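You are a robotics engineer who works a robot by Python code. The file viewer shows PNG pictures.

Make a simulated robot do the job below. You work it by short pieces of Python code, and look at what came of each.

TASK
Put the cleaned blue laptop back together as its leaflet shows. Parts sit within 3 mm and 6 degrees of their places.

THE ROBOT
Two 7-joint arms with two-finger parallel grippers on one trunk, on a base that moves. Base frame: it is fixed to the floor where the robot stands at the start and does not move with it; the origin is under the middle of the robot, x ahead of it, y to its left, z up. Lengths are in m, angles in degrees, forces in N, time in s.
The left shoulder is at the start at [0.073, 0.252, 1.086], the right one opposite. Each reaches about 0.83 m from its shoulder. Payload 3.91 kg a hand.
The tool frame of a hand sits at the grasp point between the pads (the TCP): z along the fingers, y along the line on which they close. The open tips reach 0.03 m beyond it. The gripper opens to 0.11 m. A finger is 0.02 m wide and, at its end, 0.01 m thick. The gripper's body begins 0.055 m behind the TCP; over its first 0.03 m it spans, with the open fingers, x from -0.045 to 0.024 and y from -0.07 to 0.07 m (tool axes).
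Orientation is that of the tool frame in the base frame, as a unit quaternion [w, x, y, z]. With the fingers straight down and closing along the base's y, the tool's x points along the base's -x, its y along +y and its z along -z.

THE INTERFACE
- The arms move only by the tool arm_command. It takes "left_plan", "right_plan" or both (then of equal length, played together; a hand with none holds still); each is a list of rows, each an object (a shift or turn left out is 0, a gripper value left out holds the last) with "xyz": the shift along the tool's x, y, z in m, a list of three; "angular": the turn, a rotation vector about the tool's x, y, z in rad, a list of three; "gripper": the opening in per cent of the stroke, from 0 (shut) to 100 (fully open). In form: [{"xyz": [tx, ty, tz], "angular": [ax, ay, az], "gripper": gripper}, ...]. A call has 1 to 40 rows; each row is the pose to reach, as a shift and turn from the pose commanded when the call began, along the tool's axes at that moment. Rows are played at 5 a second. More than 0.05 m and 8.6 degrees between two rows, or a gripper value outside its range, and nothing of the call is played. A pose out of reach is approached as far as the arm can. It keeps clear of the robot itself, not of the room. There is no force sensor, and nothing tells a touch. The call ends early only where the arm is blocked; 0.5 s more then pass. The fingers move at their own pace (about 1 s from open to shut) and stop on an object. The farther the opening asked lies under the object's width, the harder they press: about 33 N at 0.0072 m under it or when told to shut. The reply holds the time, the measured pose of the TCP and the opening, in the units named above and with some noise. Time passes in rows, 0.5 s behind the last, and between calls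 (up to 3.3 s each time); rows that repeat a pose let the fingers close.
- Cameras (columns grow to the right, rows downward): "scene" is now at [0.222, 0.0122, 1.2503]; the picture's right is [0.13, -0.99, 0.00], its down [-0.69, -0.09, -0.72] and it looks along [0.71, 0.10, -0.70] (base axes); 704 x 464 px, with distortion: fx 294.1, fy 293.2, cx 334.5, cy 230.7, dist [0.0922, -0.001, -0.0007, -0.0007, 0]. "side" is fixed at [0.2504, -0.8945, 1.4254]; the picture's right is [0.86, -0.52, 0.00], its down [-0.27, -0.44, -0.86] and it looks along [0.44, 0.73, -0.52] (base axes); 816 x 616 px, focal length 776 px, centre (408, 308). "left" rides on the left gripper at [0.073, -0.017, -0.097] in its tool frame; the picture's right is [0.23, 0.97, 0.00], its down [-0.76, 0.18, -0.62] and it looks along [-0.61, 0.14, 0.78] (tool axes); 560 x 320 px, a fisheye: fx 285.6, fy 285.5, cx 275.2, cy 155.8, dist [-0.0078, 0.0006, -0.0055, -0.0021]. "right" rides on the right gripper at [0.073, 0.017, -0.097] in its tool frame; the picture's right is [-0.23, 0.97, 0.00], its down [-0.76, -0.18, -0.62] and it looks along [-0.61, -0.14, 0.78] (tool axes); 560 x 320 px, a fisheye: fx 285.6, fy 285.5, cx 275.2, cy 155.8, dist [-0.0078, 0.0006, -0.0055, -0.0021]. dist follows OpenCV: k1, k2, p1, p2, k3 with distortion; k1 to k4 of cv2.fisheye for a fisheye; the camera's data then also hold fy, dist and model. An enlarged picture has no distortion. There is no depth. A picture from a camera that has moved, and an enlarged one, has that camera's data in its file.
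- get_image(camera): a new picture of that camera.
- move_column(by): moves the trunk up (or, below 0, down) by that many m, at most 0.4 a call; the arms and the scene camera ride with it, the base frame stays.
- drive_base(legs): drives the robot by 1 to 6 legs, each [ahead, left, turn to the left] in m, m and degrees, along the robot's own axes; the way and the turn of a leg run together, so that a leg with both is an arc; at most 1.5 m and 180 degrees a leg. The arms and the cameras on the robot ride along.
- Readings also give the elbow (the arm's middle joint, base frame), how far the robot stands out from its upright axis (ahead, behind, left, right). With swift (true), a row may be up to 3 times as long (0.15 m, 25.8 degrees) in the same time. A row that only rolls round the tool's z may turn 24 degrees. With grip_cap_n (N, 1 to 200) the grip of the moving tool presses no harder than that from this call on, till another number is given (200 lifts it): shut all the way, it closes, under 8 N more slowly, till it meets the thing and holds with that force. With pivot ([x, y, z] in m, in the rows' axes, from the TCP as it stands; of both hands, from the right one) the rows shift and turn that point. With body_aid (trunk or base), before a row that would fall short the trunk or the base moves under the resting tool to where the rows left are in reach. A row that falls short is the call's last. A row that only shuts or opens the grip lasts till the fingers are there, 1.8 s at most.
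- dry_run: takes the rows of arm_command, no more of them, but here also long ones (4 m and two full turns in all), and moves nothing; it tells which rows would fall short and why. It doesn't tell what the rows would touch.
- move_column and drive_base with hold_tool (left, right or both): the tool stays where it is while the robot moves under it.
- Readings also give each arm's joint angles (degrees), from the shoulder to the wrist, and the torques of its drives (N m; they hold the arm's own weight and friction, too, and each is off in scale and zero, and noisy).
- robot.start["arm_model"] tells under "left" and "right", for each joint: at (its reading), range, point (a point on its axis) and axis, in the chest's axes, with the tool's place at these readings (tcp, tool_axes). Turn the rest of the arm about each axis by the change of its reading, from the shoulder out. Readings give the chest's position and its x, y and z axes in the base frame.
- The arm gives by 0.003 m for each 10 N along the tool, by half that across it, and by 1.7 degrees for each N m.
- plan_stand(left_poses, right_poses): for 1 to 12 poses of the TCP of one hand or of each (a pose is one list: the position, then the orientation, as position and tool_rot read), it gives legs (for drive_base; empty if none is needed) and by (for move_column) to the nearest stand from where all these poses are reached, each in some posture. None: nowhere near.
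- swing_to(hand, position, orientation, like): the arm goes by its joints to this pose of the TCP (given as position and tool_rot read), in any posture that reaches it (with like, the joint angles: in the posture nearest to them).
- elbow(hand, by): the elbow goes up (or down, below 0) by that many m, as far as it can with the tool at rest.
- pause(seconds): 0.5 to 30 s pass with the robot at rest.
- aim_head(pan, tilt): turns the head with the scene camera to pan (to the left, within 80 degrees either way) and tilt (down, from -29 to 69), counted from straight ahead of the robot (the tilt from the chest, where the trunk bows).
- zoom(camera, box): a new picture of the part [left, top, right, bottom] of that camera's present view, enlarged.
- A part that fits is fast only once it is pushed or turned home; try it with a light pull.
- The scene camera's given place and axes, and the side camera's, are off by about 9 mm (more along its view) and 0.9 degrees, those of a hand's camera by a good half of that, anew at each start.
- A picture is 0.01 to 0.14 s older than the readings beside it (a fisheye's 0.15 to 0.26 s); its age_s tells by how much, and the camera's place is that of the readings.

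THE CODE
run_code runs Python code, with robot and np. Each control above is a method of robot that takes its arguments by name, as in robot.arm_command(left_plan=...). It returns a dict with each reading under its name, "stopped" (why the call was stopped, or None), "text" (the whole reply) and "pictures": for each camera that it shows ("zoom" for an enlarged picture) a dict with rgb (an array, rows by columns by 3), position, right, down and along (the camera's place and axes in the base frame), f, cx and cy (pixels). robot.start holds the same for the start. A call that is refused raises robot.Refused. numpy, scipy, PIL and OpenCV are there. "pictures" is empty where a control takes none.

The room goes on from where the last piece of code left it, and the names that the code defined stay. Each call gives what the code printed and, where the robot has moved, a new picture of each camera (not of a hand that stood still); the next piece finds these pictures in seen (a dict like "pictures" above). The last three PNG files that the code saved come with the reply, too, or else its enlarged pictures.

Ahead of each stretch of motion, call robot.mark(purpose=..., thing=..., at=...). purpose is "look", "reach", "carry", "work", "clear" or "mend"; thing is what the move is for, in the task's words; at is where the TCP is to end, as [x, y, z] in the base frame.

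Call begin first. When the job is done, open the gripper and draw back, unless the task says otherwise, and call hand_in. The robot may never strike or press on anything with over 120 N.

Request:
begin()

```text
The code runs in /workdir/runs/start0.
time_s: 0.0
left_position: [0.4289, 0.0529, 1.068]
left_tool_rot: [0.0, 0.0, 1.0, 0.0]
left_finger_gap: 0.1098
left_joint angles: [124.6, 17.7, -64.1, 103.8, 100.9, -115.2, 89.5]
left_joint torques: [19.88, 0.77, 8.63, -0.06, 0.01, -0.28, -0.2]
left_elbow: [0.3992, 0.3285, 1.1211]
right_position: [0.4333, -0.2964, 1.0952]
right_tool_rot: [0.0, 0.0, 1.0, 0.0]
right_finger_gap: 0.11
right_joint angles: [8.0, 132.9, 38.8, 110.7, 129.3, -83.8, 41.5]
right_joint torques: [12.98, 7.82, 6.28, -4.46, 0.27, 0.11, -0.33]
right_elbow: [0.186, -0.4852, 1.3003]
trunk travel left (down, up): [-0.35, 0.164]
robot x, y, heading: [0.002, 0.0017, -0.1]
stands out: [0.486, 0.306, 0.395, 0.564]
chest position: [0.0555, 0.0007, 1.0953]
chest axes: [[0.8595, 0.0, -0.5112], [0.0, 1.0, 0.0], [0.5112, 0.0, 0.8595]]
head pan, tilt: [7.7, 44.3]
at 0 s; pictures: scene, right, left, side
```

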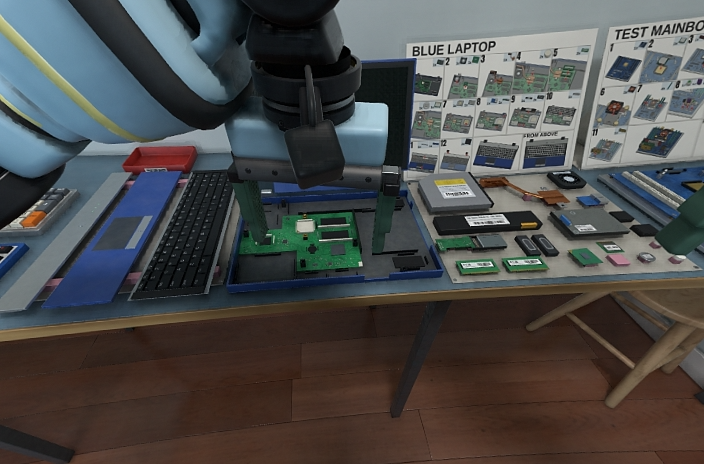

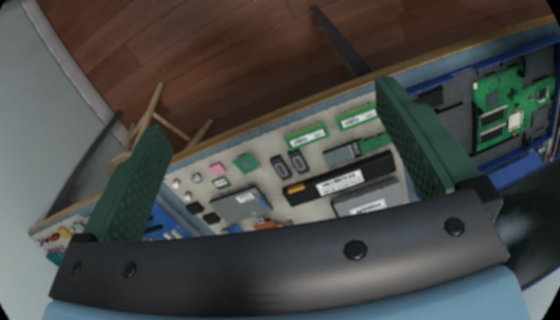

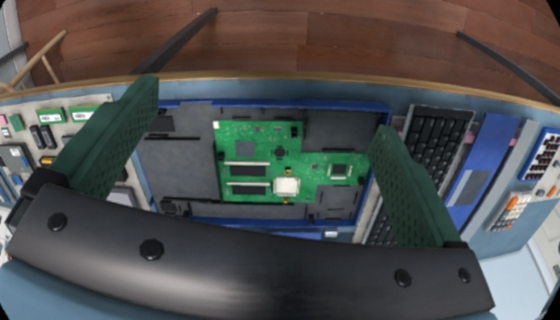

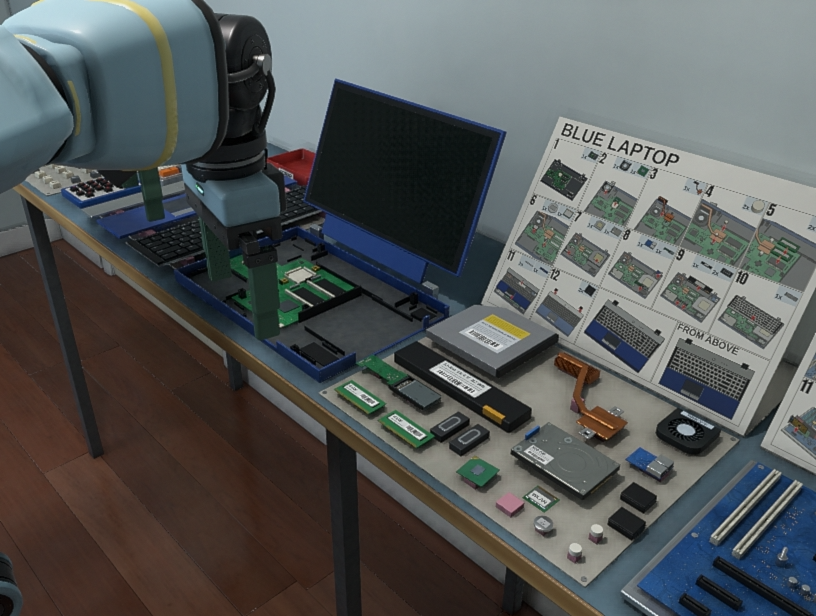

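```python
from PIL import Image
import cv2, json
print(robot.start.keys())
print(robot.start['arm_model'])
def save(a,n): Image.fromarray(a).save(n)
def Z(cam,box,name=None):
    r=robot.zoom(camera=cam,box=box); p=r['pictures']['zoom']
    if name: save(p['rgb'],name)
    return p
p=Z('side',[480,100,816,430],'a.png'); print(p['rgb'].shape,{k:v for k,v in p.items() if k!='rgb'})
p=Z('scene',[400,25,600,180],'b.png'); print(p['rgb'].shape,{k:v for k,v in p.items() if k!='rgb'})
```

```text
dict_keys(['stopped', 'text', 'time_s', 'left_position', 'left_tool_rot', 'left_finger_gap', 'left_joint angles', 'left_joint torques', 'left_elbow', 'right_position', 'right_tool_rot', 'right_finger_gap', 'right_joint angles', 'right_joint torques', 'right_elbow', 'trunk travel left (down, up)', 'robot x, y, heading', 'stands out', 'chest position', 'chest axes', 'head pan, tilt', 'pictures', 'arm_model'])
{'left': {'at': [124.61, 17.67, -64.12, 103.79, 100.91, -115.17, 89.46], 'range': [[-66.0, 170.0], [-23.0, 147.0], [-147.0, 147.0], [2.0, 144.0], [-164.0, 164.0], [-115.0, 115.0], [-172.0, 172.0]], 'point': [[0.02, 0.182, 0.0], [0.02, 0.252, 0.0], [0.0983, 0.2823, 0.054], [0.2803, 0.3273, 0.1955], [0.2824, 0.2411, 0.2514], [0.2386, 0.052, 0.3288], [0.2667, 0.052, 0.2816]], 'axis': [[0.0, -1.0, 0.0], [-0.568, 0.0, 0.823], [-0.7842, -0.3035, -0.5412], [0.6201, -0.4159, -0.6652], [0.2094, 0.9049, -0.3706], [-0.8598, -0.0101, -0.5106], [-0.5106, 0.0003, 0.8598]], 'slides': [False, False, False, False, False, False, False], 'tcp': [0.3356, 0.052, 0.1655], 'tool_axes': [[-0.8598, -0.0008, -0.5106], [-0.0005, 1.0, -0.0007], [0.5106, -0.0003, -0.8598]]}, 'right': {'at': [8.02, 132.9, 38.81, 110.73, 129.33, -83.79, 41.46], 'range': [[-66.0, 170.0], [-23.0, 147.0], [-147.0, 147.0], [2.0, 144.0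], [-164.0, 164.0], [-115.0, 115.0], [-172.0, 172.0]], 'point': [[0.02, -0.182, 0.0], [0.02, -0.252, 0.0], [0.0105, -0.3251, 0.0673], [0.0096, -0.483, 0.2412], [0.0828, -0.4343, 0.2944], [0.2281, -0.2968, 0.3547], [0.2563, -0.2968, 0.3074]], 'axis': [[0.0, -1.0, 0.0], [-0.9902, 0.0, -0.1394], [-0.0949, -0.7326, 0.674], [-0.7002, 0.5304, 0.4779], [0.6954, 0.6583, 0.2883], [0.5689, -0.7493, 0.339], [0.5118, -0.0001, -0.8591]], 'slides': [False, False, False, False, False, False, False], 'tcp': [0.3253, -0.2968, 0.1914], 'tool_axes': [[-0.8591, -0.0001, -0.5118], [-0.0001, 1.0, -0.0001], [0.5118, -0.0001, -0.8591]]}}
(616, 816, 3) {'position': array([ 0.2504, -0.8945,  1.4254]), 'right': array([ 0.8562, -0.5166,  0.    ]), 'down': array([-0.2676, -0.4435, -0.8554]), 'along': array([ 0.4419,  0.7324, -0.518 ]), 'f': 1448.9, 'cx': 54.4, 'cy': 388.3, 'age_s': 0.029}
(461, 704, 3) {'position': array([0.222 , 0.0122, 1.2503]), 'right': array([ 0.134, -0.991,  0.   ]), 'down': array([-0.6923, -0.0936, -0.7155]), 'along': array([ 0.709 ,  0.0959, -0.6986]), 'f': 905.7, 'cx': -128.1, 'cy': 607.0, 'age_s': 0.025}
at 0 s; pictures: a.png, b.png
```

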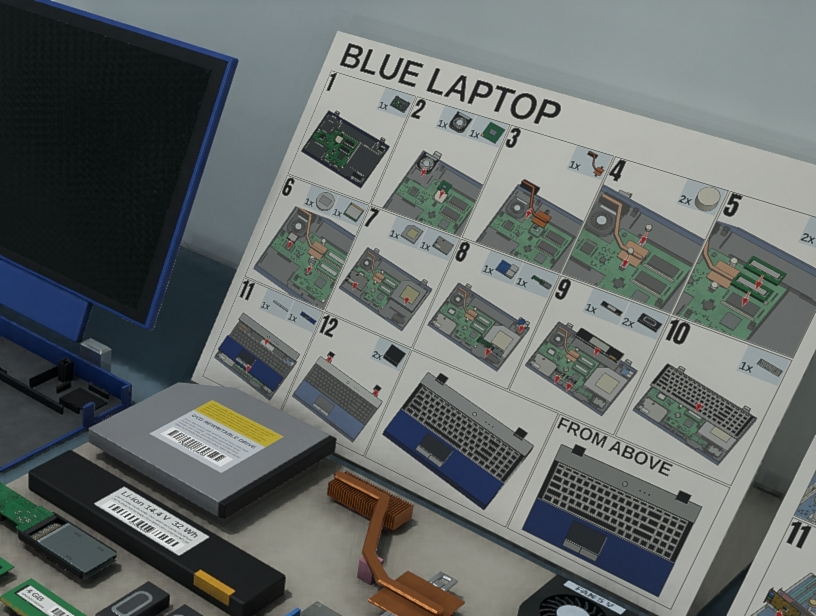

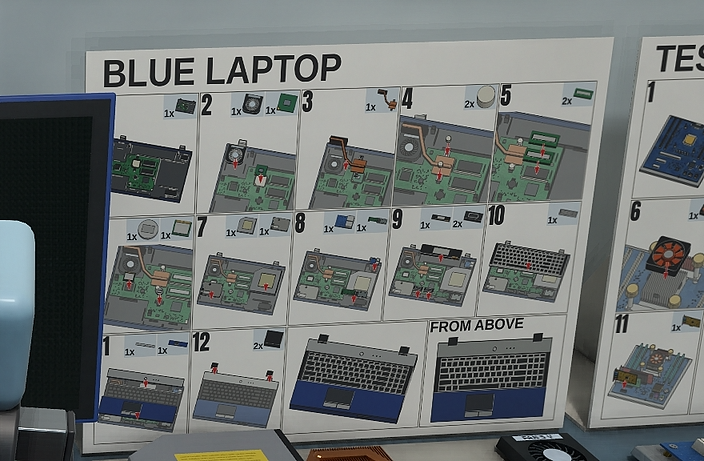

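```python
def ZZ(cam,cx,cy,k=6,name=None):
    W,H={'side':(816,616),'scene':(704,464),'left':(560,320),'right':(560,320)}[cam]
    w,h=W/k,H/k
    l=min(max(cx-w/2,0),W-w); t=min(max(cy-h/2,0),H-h)
    return Z(cam,[l,t,l+w,t+h],name)
p=ZZ('side',595,185,6,'a.png');p=ZZ('side',690,215,6,'b.png');p=ZZ('side',755,235,6,'c.png')
print({k:v for k,v in p.items() if k!='rgb'})
```

```text
{'position': array([ 0.2504, -0.8945,  1.4254]), 'right': array([ 0.8562, -0.5166,  0.    ]), 'down': array([-0.2676, -0.4435, -0.8554]), 'along': array([ 0.4419,  0.7324, -0.518 ]), 'f': 4657.3, 'cx': -1632.0, 'cy': 746.0, 'age_s': 0.029}
at 0 s; pictures: a.png, b.png, c.png
```

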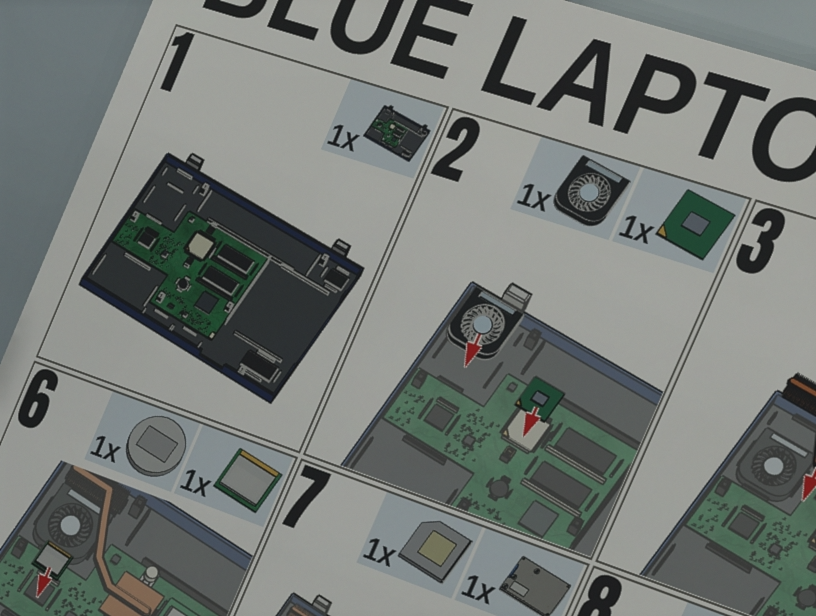

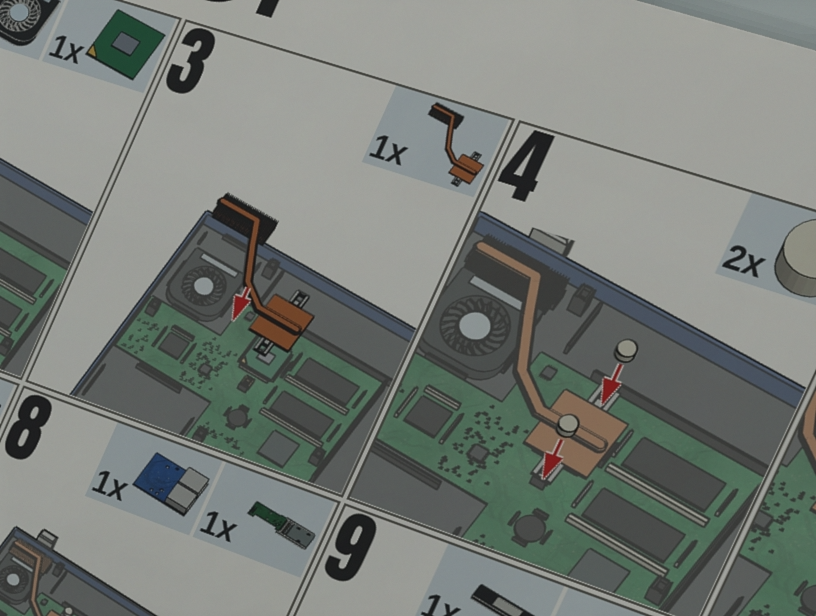

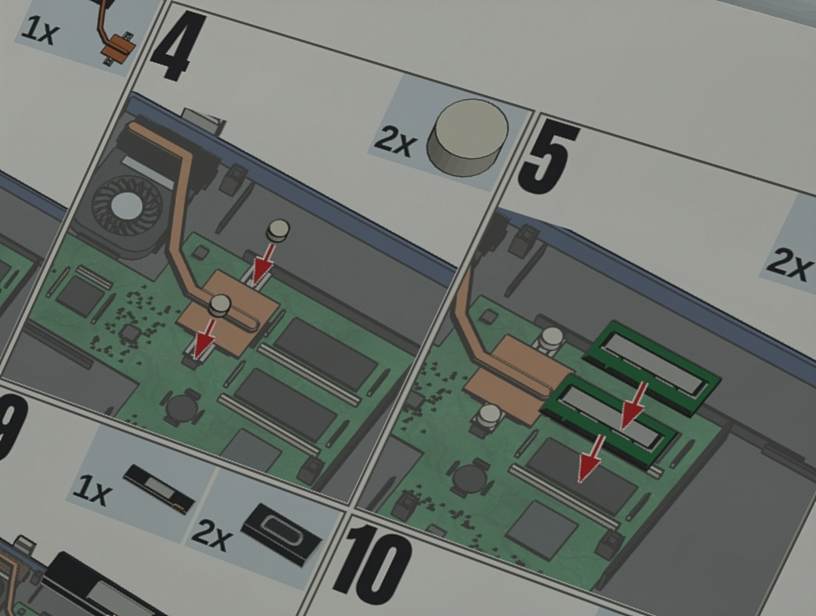

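```python
p=ZZ('side',575,245,6,'a.png');p=ZZ('side',665,280,6,'b.png');p=ZZ('side',750,305,6,'c.png')
```

```text
at 0 s; pictures: a.png, b.png, c.png
```

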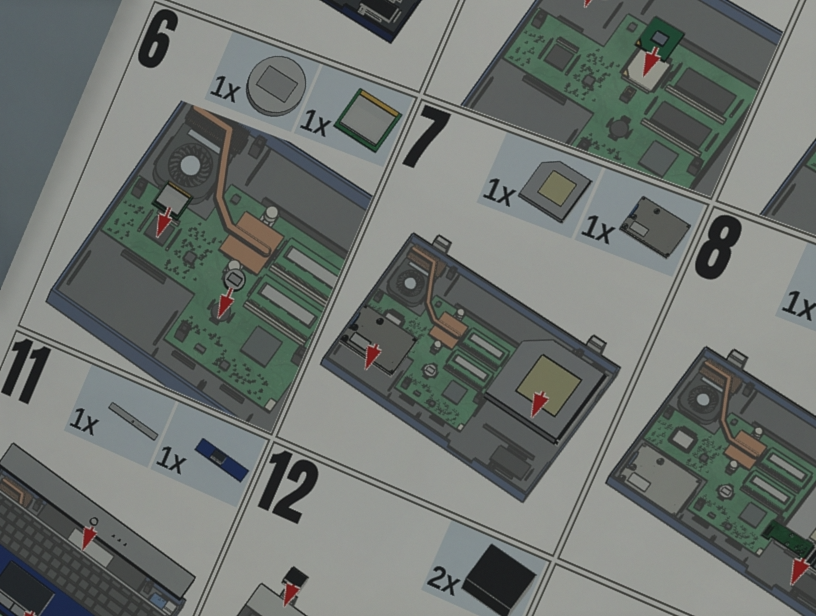

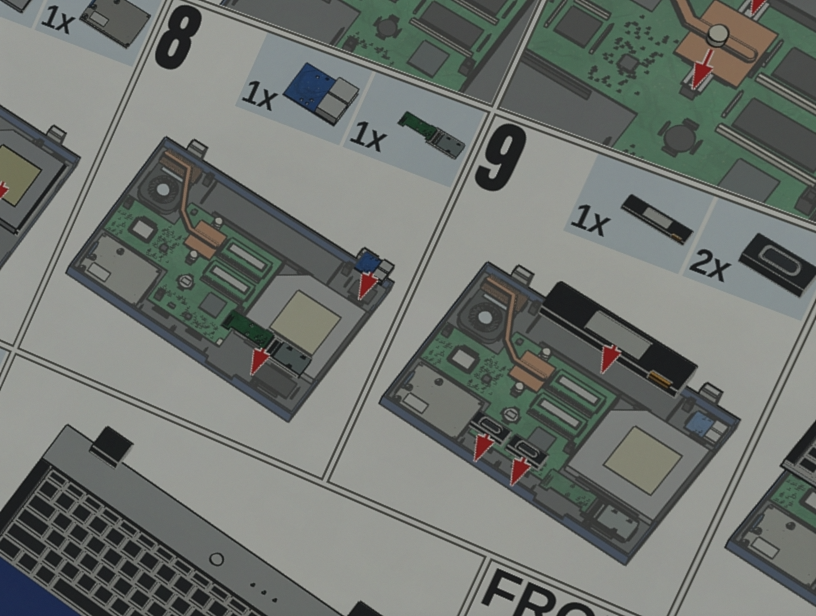

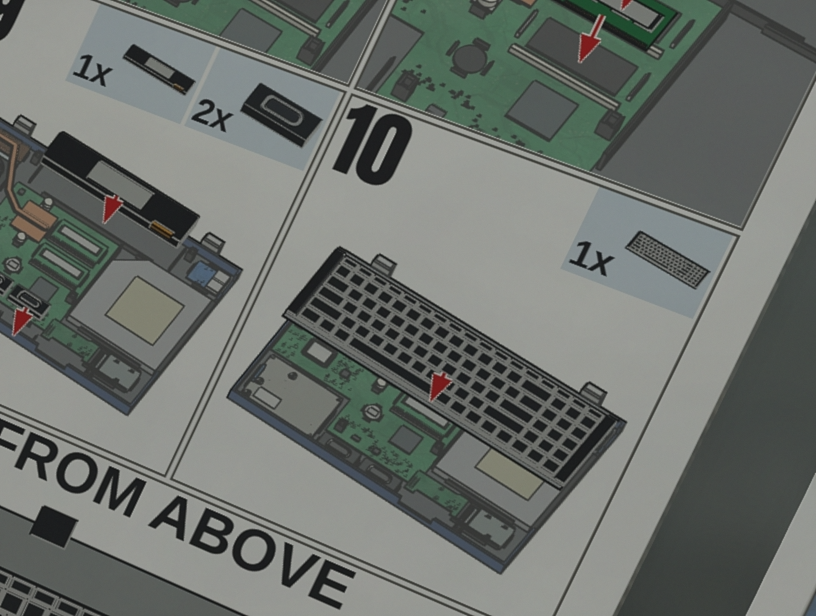

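```python
p=ZZ('side',545,300,6,'a.png');p=ZZ('side',625,335,6,'b.png');p=ZZ('side',705,370,6,'c.png')
```

```text
at 0 s; pictures: a.png, b.png, c.png
```

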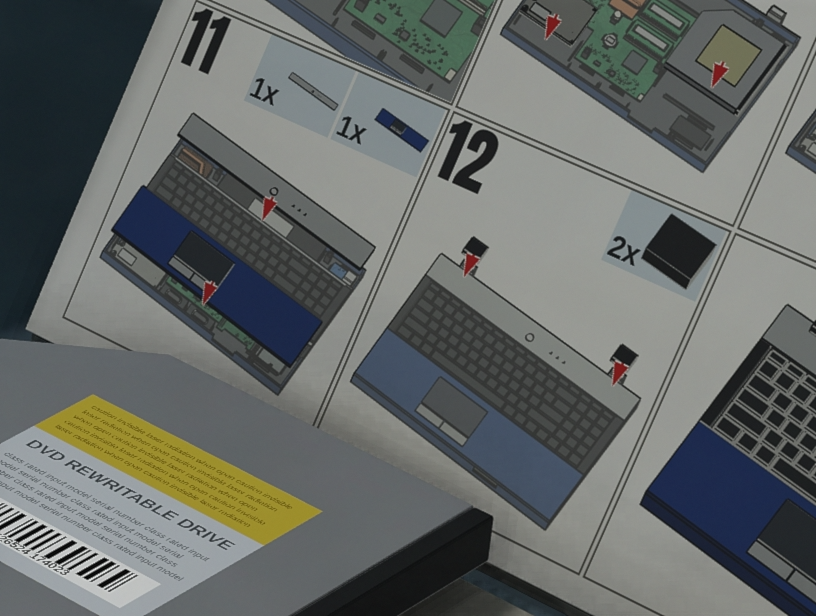

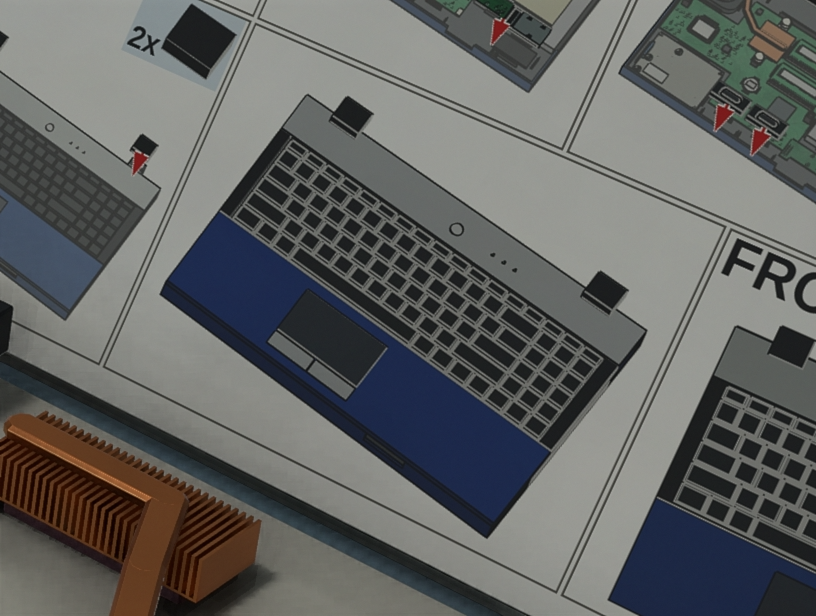

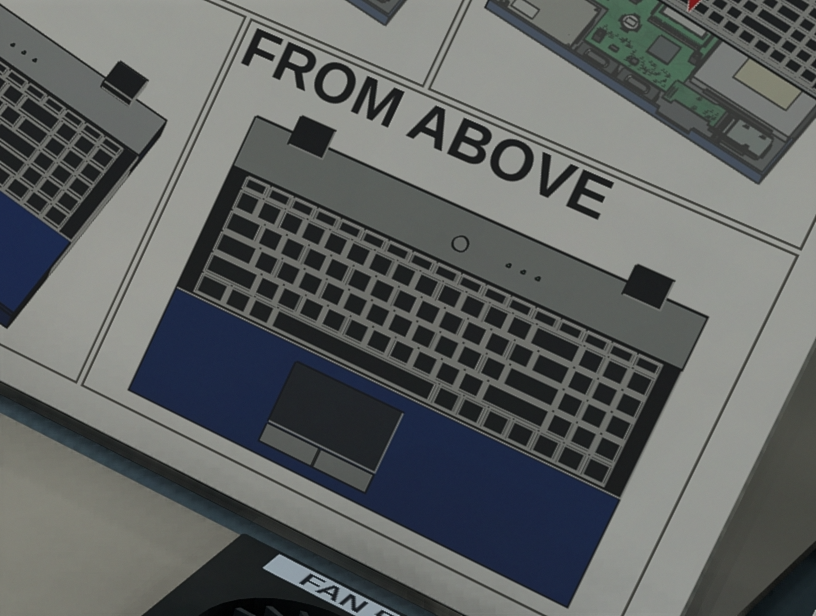

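```python
p=ZZ('side',430,390,4,'a.png');p=ZZ('side',600,420,4,'b.png');p=ZZ('side',560,505,4,'c.png')
```

```text
at 0 s; pictures: a.png, b.png, c.png
```

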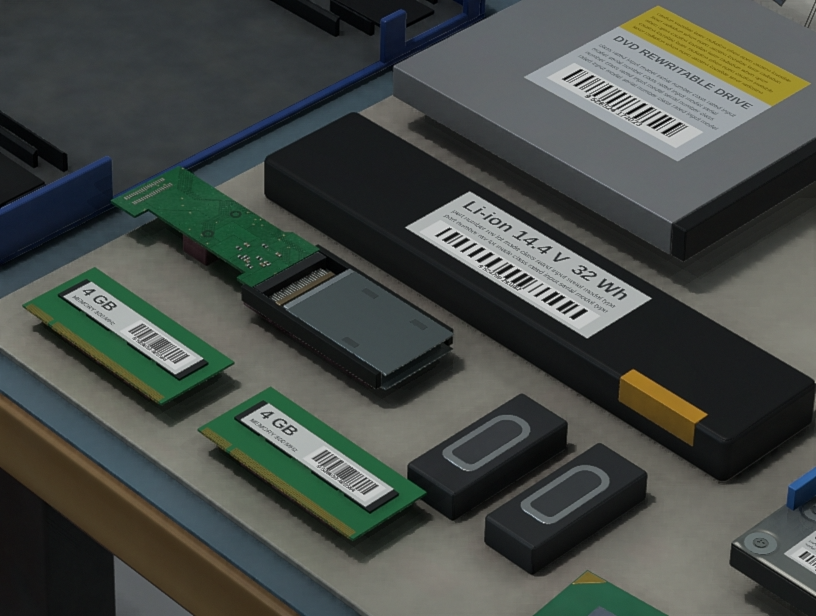

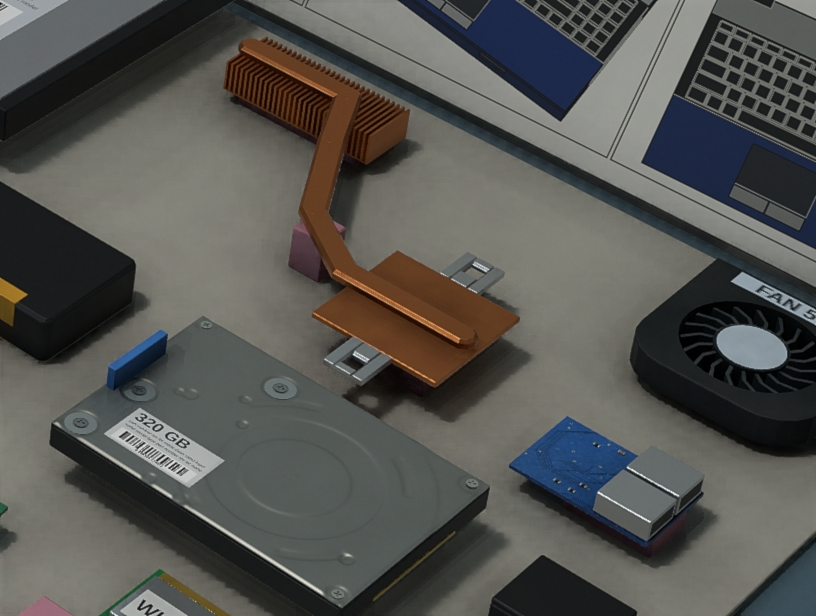

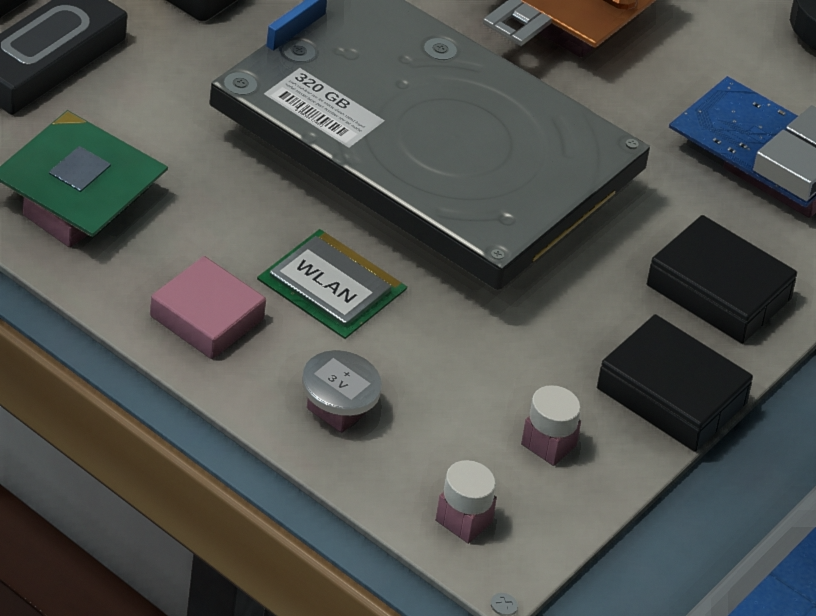

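```python
p=ZZ('side',325,300,3,'a.png');p=ZZ('scene',335,235,3,'b.png');p=ZZ('scene',130,235,2.8,'c.png')
```

```text
at 0 s; pictures: a.png, b.png, c.png
```

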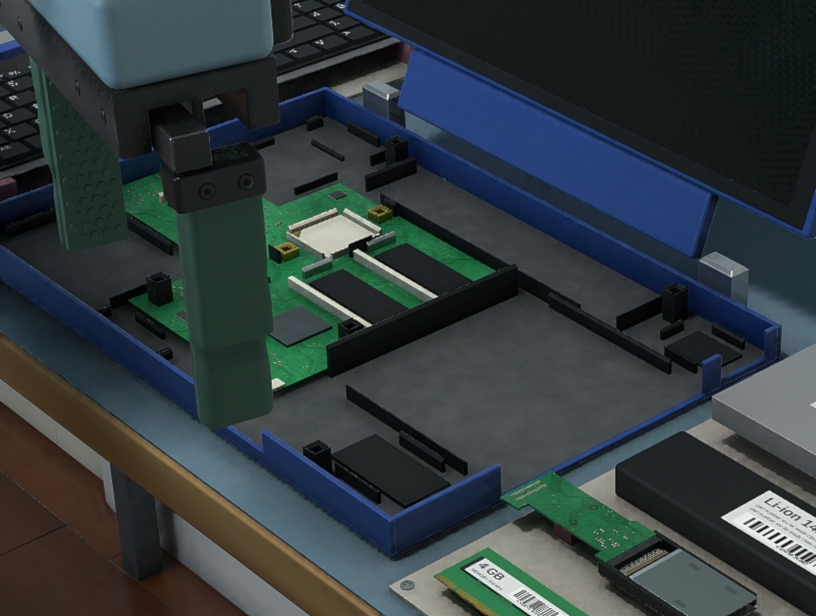

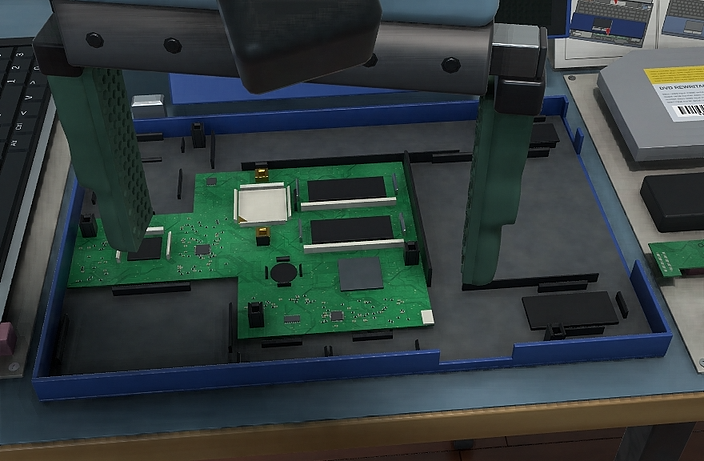

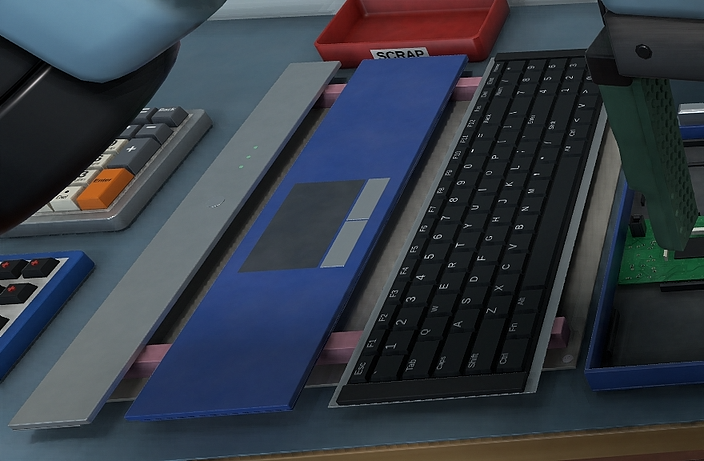

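```python
for c,p in robot.start['pictures'].items(): print(c,{k:v for k,v in p.items() if k!='rgb'})
p=Z('left',[100,60,420,250],'a.png');print(p['rgb'].shape,{k:v for k,v in p.items() if k!='rgb'})
p=Z('right',[150,80,420,240],'b.png');print(p['rgb'].shape,{k:v for k,v in p.items() if k!='rgb'})
p=ZZ('scene',555,225,2.4,'c.png');print(p['rgb'].shape,{k:v for k,v in p.items() if k!='rgb'})
print([m for m in dir(robot) if not m.startswith('_')])
import time
```

```text
scene {'position': array([0.222 , 0.0122, 1.2503]), 'right': array([ 0.134, -0.991,  0.   ]), 'down': array([-0.6923, -0.0936, -0.7155]), 'along': array([ 0.709 ,  0.0959, -0.6986]), 'f': 294.1, 'cx': 334.5, 'cy': 230.7, 'fy': 293.2, 'dist': array([ 0.0922, -0.001 , -0.0007, -0.0007,  0.    ]), 'model': 'radial', 'age_s': 0.025}
right {'position': array([ 0.3598, -0.2792,  1.1941]), 'right': array([2.272e-01, 9.739e-01, 6.000e-04]), 'down': array([ 0.7602, -0.1777,  0.625 ]), 'along': array([ 0.6087, -0.1415, -0.7807]), 'f': 285.6, 'cx': 275.2, 'cy': 155.8, 'fy': 285.5, 'dist': array([-0.0078,  0.0006, -0.0055, -0.0021]), 'model': 'fisheye', 'age_s': 0.19}
left {'position': array([0.3549, 0.0364, 1.1646]), 'right': array([-2.272e-01,  9.739e-01,  2.000e-04]), 'down': array([0.7621, 0.1777, 0.6225]), 'along': array([ 0.6063,  0.1416, -0.7826]), 'f': 285.6, 'cx': 275.2, 'cy': 155.8, 'fy': 285.5, 'dist': array([-0.0078,  0.0006, -0.0055, -0.0021]), 'model': 'fisheye', 'age_s': 0.188}
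side {'position': array([ 0.2504, -0.8945,  1.4254]), 'right': array([ 0.8562, -0.5166,  0.    ]), 'down': array([-0.2676, -0.4435, -0.8554]), 'along': array([ 0.4419,  0.7324, -0.518 ]), 'f': 776.2, 'cx': 408.0, 'cy': 308.0, 'age_s': 0.029}
(560, 560, 3) {'position': array([0.3549, 0.0364, 1.1646]), 'right': array([-2.272e-01,  9.739e-01,  2.000e-04]), 'down': array([0.7621, 0.1777, 0.6225]), 'along': array([ 0.6063,  0.1416, -0.7826]), 'f': 422.5, 'cx': 313.6, 'cy': 281.4, 'age_s': 0.188}
(560, 560, 3) {'position': array([ 0.3598, -0.2792,  1.1941]), 'right': array([2.272e-01, 9.739e-01, 6.000e-04]), 'down': array([ 0.7602, -0.1777,  0.625 ]), 'along': array([ 0.6087, -0.1415, -0.7807]), 'f': 527.1, 'cx': 255.8, 'cy': 270.4, 'age_s': 0.19}
(461, 704, 3) {'position': array([0.222 , 0.0122, 1.2503]), 'right': array([ 0.134, -0.991,  0.   ]), 'down': array([-0.6923, -0.0936, -0.7155]), 'along': array([ 0.709 ,  0.0959, -0.6986]), 'f': 709.0, 'cx': -121.0, 'cy': 243.4, 'age_s': 0.025}
['Refused', 'start']
at 0 s; pictures: a.png, b.png, c.png
```

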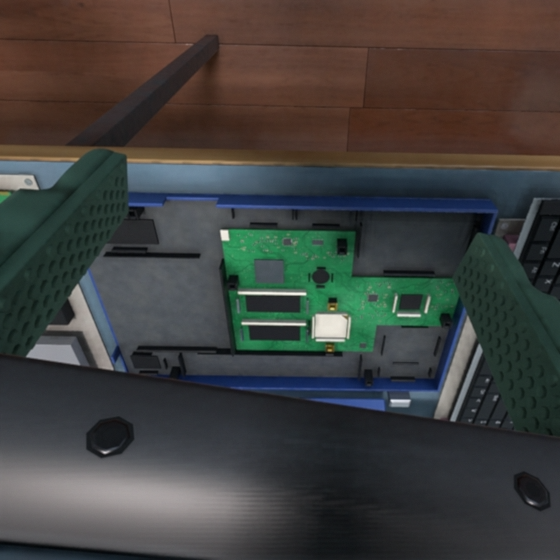

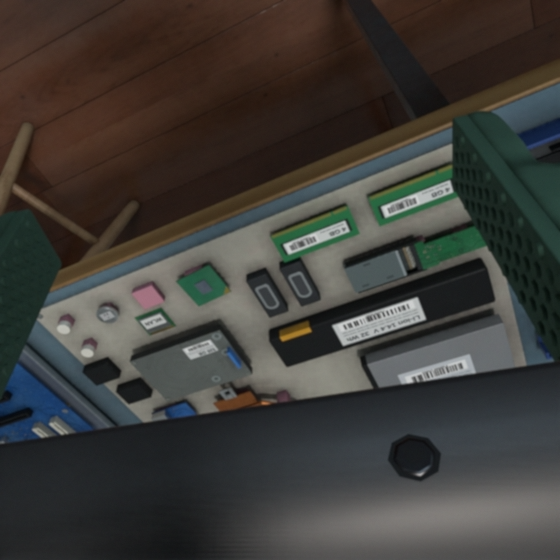

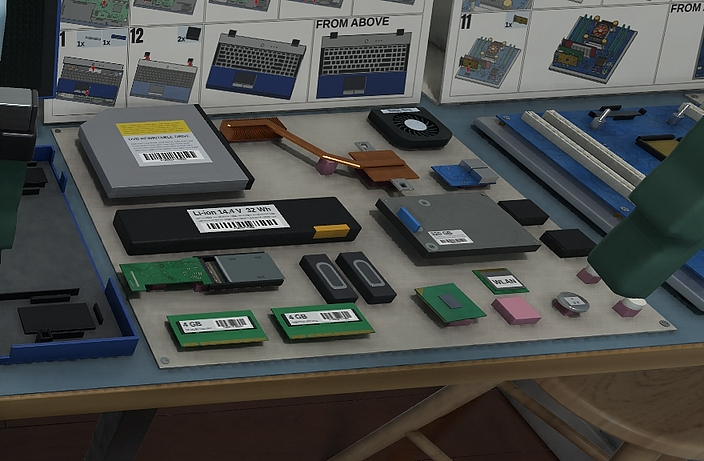

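```python
import pickle, os
from scipy.spatial.transform import Rotation as Rot
from scipy.optimize import least_squares
np.set_printoptions(precision=4,suppress=True,linewidth=160)
def camR(p):
    M=np.array([p['right'],p['down'],p['along']],float).T
    u,s,vt=np.linalg.svd(M); return u@vt
def proj_raw(p,X,C=None,R=None):
    C=p['position'] if C is None else C; R=camR(p) if R is None else R
    q=(np.asarray(X,float)-C)@R
    x=q[...,0]/q[...,2]; y=q[...,1]/q[...,2]
    m=p.get('model')
    if m=='radial':
        k1,k2,p1,p2,k3=p['dist']; r2=x*x+y*y; d=1+k1*r2+k2*r2**2+k3*r2**3
        x,y=x*d+2*p1*x*y+p2*(r2+2*x*x), y*d+p1*(r2+2*y*y)+2*p2*x*y
    elif m=='fisheye':
        k=p['dist']; r=np.hypot(q[...,0],q[...,1])+1e-12; t=np.arctan2(r,q[...,2]); td=t*(1+k[0]*t**2+k[1]*t**4+k[2]*t**6+k[3]*t**8)
        x=q[...,0]/r*td; y=q[...,1]/r*td
    return np.stack([p['f']*x+p['cx'],p.get('fy',p['f'])*y+p['cy']],-1)
def ray_raw(p,uv,R=None):
    R=camR(p) if R is None else R
    uv=np.asarray(uv,float); K=np.array([[p['f'],0,p['cx']],[0,p.get('fy',p['f']),p['cy']],[0,0,1]])
    m=p.get('model'); pts=uv.reshape(-1,1,2)
    if m=='radial': n=cv2.undistortPoints(pts,K,np.array(p['dist']))
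    elif m=='fisheye': n=cv2.fisheye.undistortPoints(pts,K,np.array(p['dist']))
    else: n=(pts-[p['cx'],p['cy']])/p['f']
    n=n.reshape(-1,2); d=np.c_[n,np.ones(len(n))]@R.T; d/=np.linalg.norm(d,axis=1)[:,None]
    return d.reshape(uv.shape[:-1]+(3,))
def tri_rays(Cs,ds):
    A=np.zeros((3,3));b=np.zeros(3)
    for C,d in zip(Cs,ds):
        P=np.eye(3)-np.outer(d,d);A+=P;b+=P@C
    X=np.linalg.solve(A,b)
    return X,[np.linalg.norm(np.cross(X-C,d)) for C,d in zip(Cs,ds)]
S0=robot.start['pictures']
# mat screws
for name,a,b in [('matFL',(450,278),(323,392)),('matFR',(696,267),(584,579)),('lapFR',(441,276),(320,381))]:
    print(name,tri_rays([S0['scene']['position'],S0['side']['position']],[ray_raw(S0['scene'],a),ray_raw(S0['side'],b)]))
t=time.time()
p=ZZ('scene',352,232,6); print(p['rgb'].shape,p['f'],p['cx'],p['cy'],time.time()-t)
p=ZZ('scene',600,232,6); print(p['rgb'].shape,p['f'],p['cx'],p['cy'])
p=ZZ('scene',600,232,8); print(p['rgb'].shape,p['f'],p['cx'],p['cy'])
p=ZZ('side',600,232,8); print(p['rgb'].shape,p['f'],p['cx'],p['cy'])
p=ZZ('left',280,160,6); print(p['rgb'].shape,p['f'],p['cx'],p['cy'])
print(os.getcwd(),os.listdir('.'))
```

```text
matFL (array([ 0.5714, -0.1506,  0.8129]), [np.float64(0.0007572627180332059), np.float64(0.000757262718033293)])
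matFR (array([ 0.6556, -0.551 ,  0.8165]), [np.float64(0.00048640728728038536), np.float64(0.00048640728728042737)])
lapFR (array([ 0.5735, -0.1342,  0.817 ]), [np.float64(0.0016869326512432758), np.float64(0.001686932651243411)])
(461, 704, 3) 1749.5 248.9 222.5 1.5092029571533203
(461, 704, 3) 1819.0 -1180.8 222.1
(461, 704, 3) 2437.1 -1708.2 219.0
(616, 816, 3) 6209.7 -1128.0 916.0
(560, 560, 3) 1689.9 250.5 254.4
/workdir/runs/start0 ['now.json', '.link', '.new', 'a.png', '.mark', 'c.png', '.shown', 'printed.txt', 'pics', 'b.png']
at 0 s; pictures: 024_zoom.png, 025_zoom.png, 026_zoom.png
```

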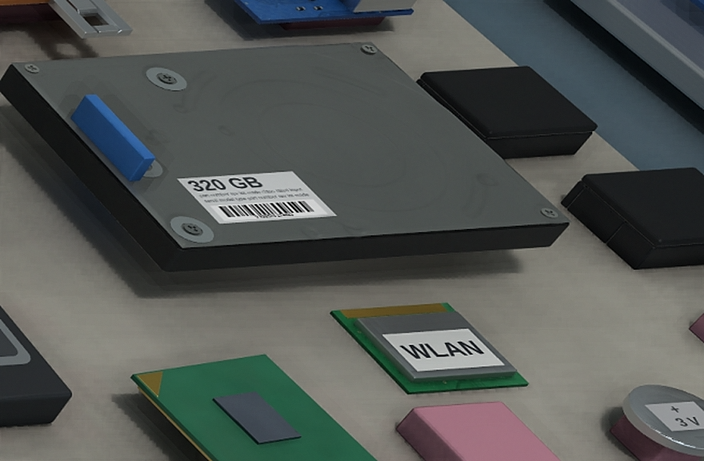

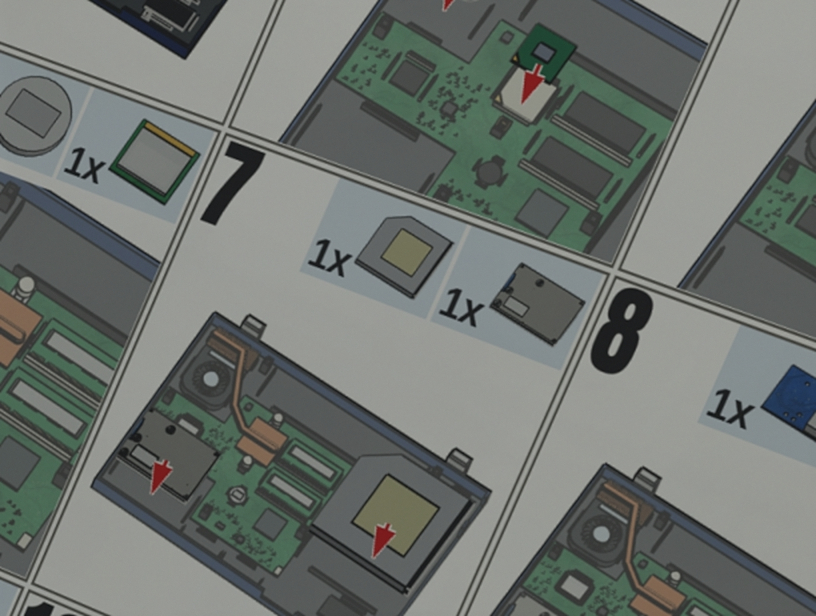

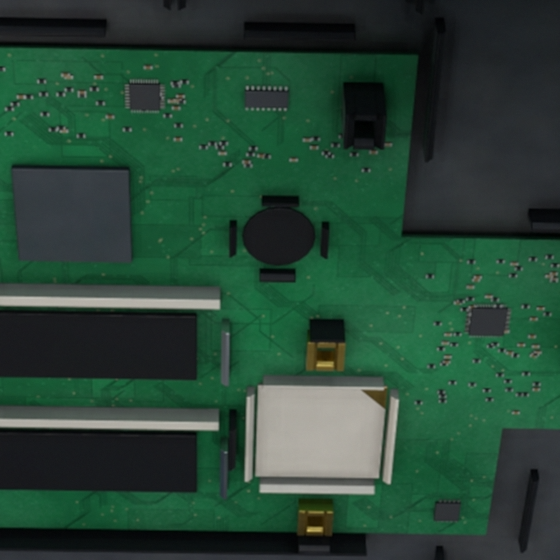

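```python
WH={'side':(816,616),'scene':(704,464),'left':(560,320),'right':(560,320)}
VIEWS={}
def grab(name,cam,box=None,k=6,ov=0.9):
    W,H=WH[cam]
    r=robot.get_image(camera=cam); base=r['pictures'][cam]
    tiles=[]
    if box is not None:
        w,h=W/k,H/k
        if cam in('left','right'): h=w
        l,t,rr,b=box
        nx=max(1,int(np.ceil((rr-l-w)/(w*ov)))+1); ny=max(1,int(np.ceil((b-t-h)/(h*ov)))+1)
        xs=np.linspace(l,rr-w,nx) if nx>1 else [(l+rr-w)/2]; ys=np.linspace(t,b-h,ny) if ny>1 else [(t+b-h)/2]
        for y in ys:
            for x in xs:
                x=float(min(max(x,0),W-w)); y=float(min(max(y,0),H-h))
                tiles.append(Z(cam,[x,y,x+w,y+h]))
    v={'cam':cam,'base':base,'tiles':tiles,'read':{k_:v_ for k_,v_ in r.items() if k_ not in('pictures','text')}}
    VIEWS[name]=v
    return v
for i in range(3):
    r=robot.get_image(camera='right'); print(r.keys() if i==0 else '', r['pictures']['right']['position'],r['pictures']['right']['along'],r.get('right_position'),r.get('right_tool_rot'),r.get('robot x, y, heading'))
t=time.time()
grab('side0','side',[100,70,816,616])
grab('scene0','scene',[0,20,704,340])
grab('left0','left',[0,50,560,260])
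grab('right0','right',[60,40,560,260])
print(time.time()-t,[(k,len(v['tiles'])) for k,v in VIEWS.items()])
save(np.zeros((8,8,3),np.uint8),'a.png')
```

```text
dict_keys(['stopped', 'text', 'taken', 'pictures']) [ 0.3598 -0.2792  1.1941] [ 0.6087 -0.1415 -0.7807] None None None
 [ 0.3598 -0.2792  1.1941] [ 0.6087 -0.1415 -0.7807] None None None
 [ 0.3598 -0.2792  1.1941] [ 0.6087 -0.1415 -0.7807] None None None
154.54805541038513 [('side0', 36), ('scene0', 35), ('left0', 21), ('right0', 18)]
at 0 s; pictures: a.png
```

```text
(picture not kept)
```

```python
CORR={c:np.zeros(6) for c in WH}   # rotvec(cam frame), shift(cam frame)
VC={}  # per-view extra correction
def pose(p,cam,corr=None):
    c=CORR[cam] if corr is None else corr
    R=camR(p); return p['position']+R@c[3:], R@Rot.from_rotvec(c[:3]).as_matrix()
def vpose(v):
    if 'fix' in v: return v['fix']
    return pose(v['base'],v['cam'])
def V(v): return VIEWS[v] if isinstance(v,str) else v
def sample(v,X):
    v=V(v); C,R=vpose(v); q=(X-C)@R
    b=v['base']; uv=proj_raw(b,X,C,R).astype(np.float32)
    uv[q[...,2]<=0]=-10
    out=cv2.remap(b['rgb'],uv[...,0]-PO,uv[...,1]-PO,cv2.INTER_CUBIC)
    n=q[...,:2]/q[...,2:3]; best=np.zeros(X.shape[:2],np.float32)
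    for t in v['tiles']:
        H,W=t['rgb'].shape[:2]
        u=(n[...,0]*t['f']+t['cx']-PO).astype(np.float32); w=(n[...,1]*t['f']+t['cy']-PO).astype(np.float32)
        m=np.minimum(np.minimum(u,W-1-u),np.minimum(w,H-1-w)); m[q[...,2]<=0]=-1
        sel=m>best
        if sel.any():
            im=cv2.remap(t['rgb'],u,w,cv2.INTER_LINEAR); out[sel]=im[sel]; best[sel]=m[sel]
    return out
PO=0.5
TH=np.radians(11.9)
def T2W(P):
    P=np.asarray(P,float);c,s=np.cos(TH),np.sin(TH)
    return np.stack([c*P[...,0]-s*P[...,1],s*P[...,0]+c*P[...,1],P[...,2]],-1)
def W2T(P):
    P=np.asarray(P,float);c,s=np.cos(TH),np.sin(TH)
    return np.stack([c*P[...,0]+s*P[...,1],-s*P[...,0]+c*P[...,1],P[...,2]],-1)
def ortho(v,u0,u1,v0,v1,z,res):
    us=np.arange(u1,u0,-res); vs=np.arange(v1,v0,-res)
    VV,UU=np.meshgrid(vs,us)
    return sample(v,T2W(np.stack([UU,VV,np.full_like(UU,z)],-1)))
def grid(im,u1,v1,res,step=0.01,lab=2,col=(255,255,0),alpha=0.25):
    im=np.ascontiguousarray(im.copy());H,W=im.shape[:2];o=im.copy()
    us=range(int(np.ceil((u1-H*res)/step)),int(np.floor(u1/step))+1); vs=range(int(np.ceil((v1-W*res)/step)),int(np.floor(v1/step))+1)
    for i in us: y=int(round((u1-i*step)/res)); cv2.line(o,(0,y),(W,y),col,1)
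    for j in vs: x=int(round((v1-j*step)/res)); cv2.line(o,(x,0),(x,H),col,1)
    im=cv2.addWeighted(o,alpha,im,1-alpha,0)
    for i in us:
        if i%lab==0: cv2.putText(im,'%d'%round(i*step*1000),(2,int((u1-i*step)/res)+4),0,0.4,col,1,cv2.LINE_AA)
    for j in vs:
        if j%lab==0: cv2.putText(im,'%d'%round(j*step*1000),(int((v1-j*step)/res)-14,12),0,0.4,col,1,cv2.LINE_AA)
    return im
def gam(im,g=0.7): return (255*(im/255.)**g).astype(np.uint8)
for n,f in zip(['side0','scene0'],['a.png','b.png']):
    save(grid(gam(ortho(n,0.48,0.95,-0.72,0.5,0.82,0.0007)),0.95,0.5,0.0007,0.05,1),f)
a=ortho('left0',0.48,0.95,-0.72,0.5,0.82,0.0007);b=ortho('right0',0.48,0.95,-0.72,0.5,0.82,0.0007);a[:,1090:]=b[:,1090:]
save(grid(gam(a),0.95,0.5,0.0007,0.05,1),'c.png')
```

```text
at 0 s; pictures: a.png, b.png, c.png
```

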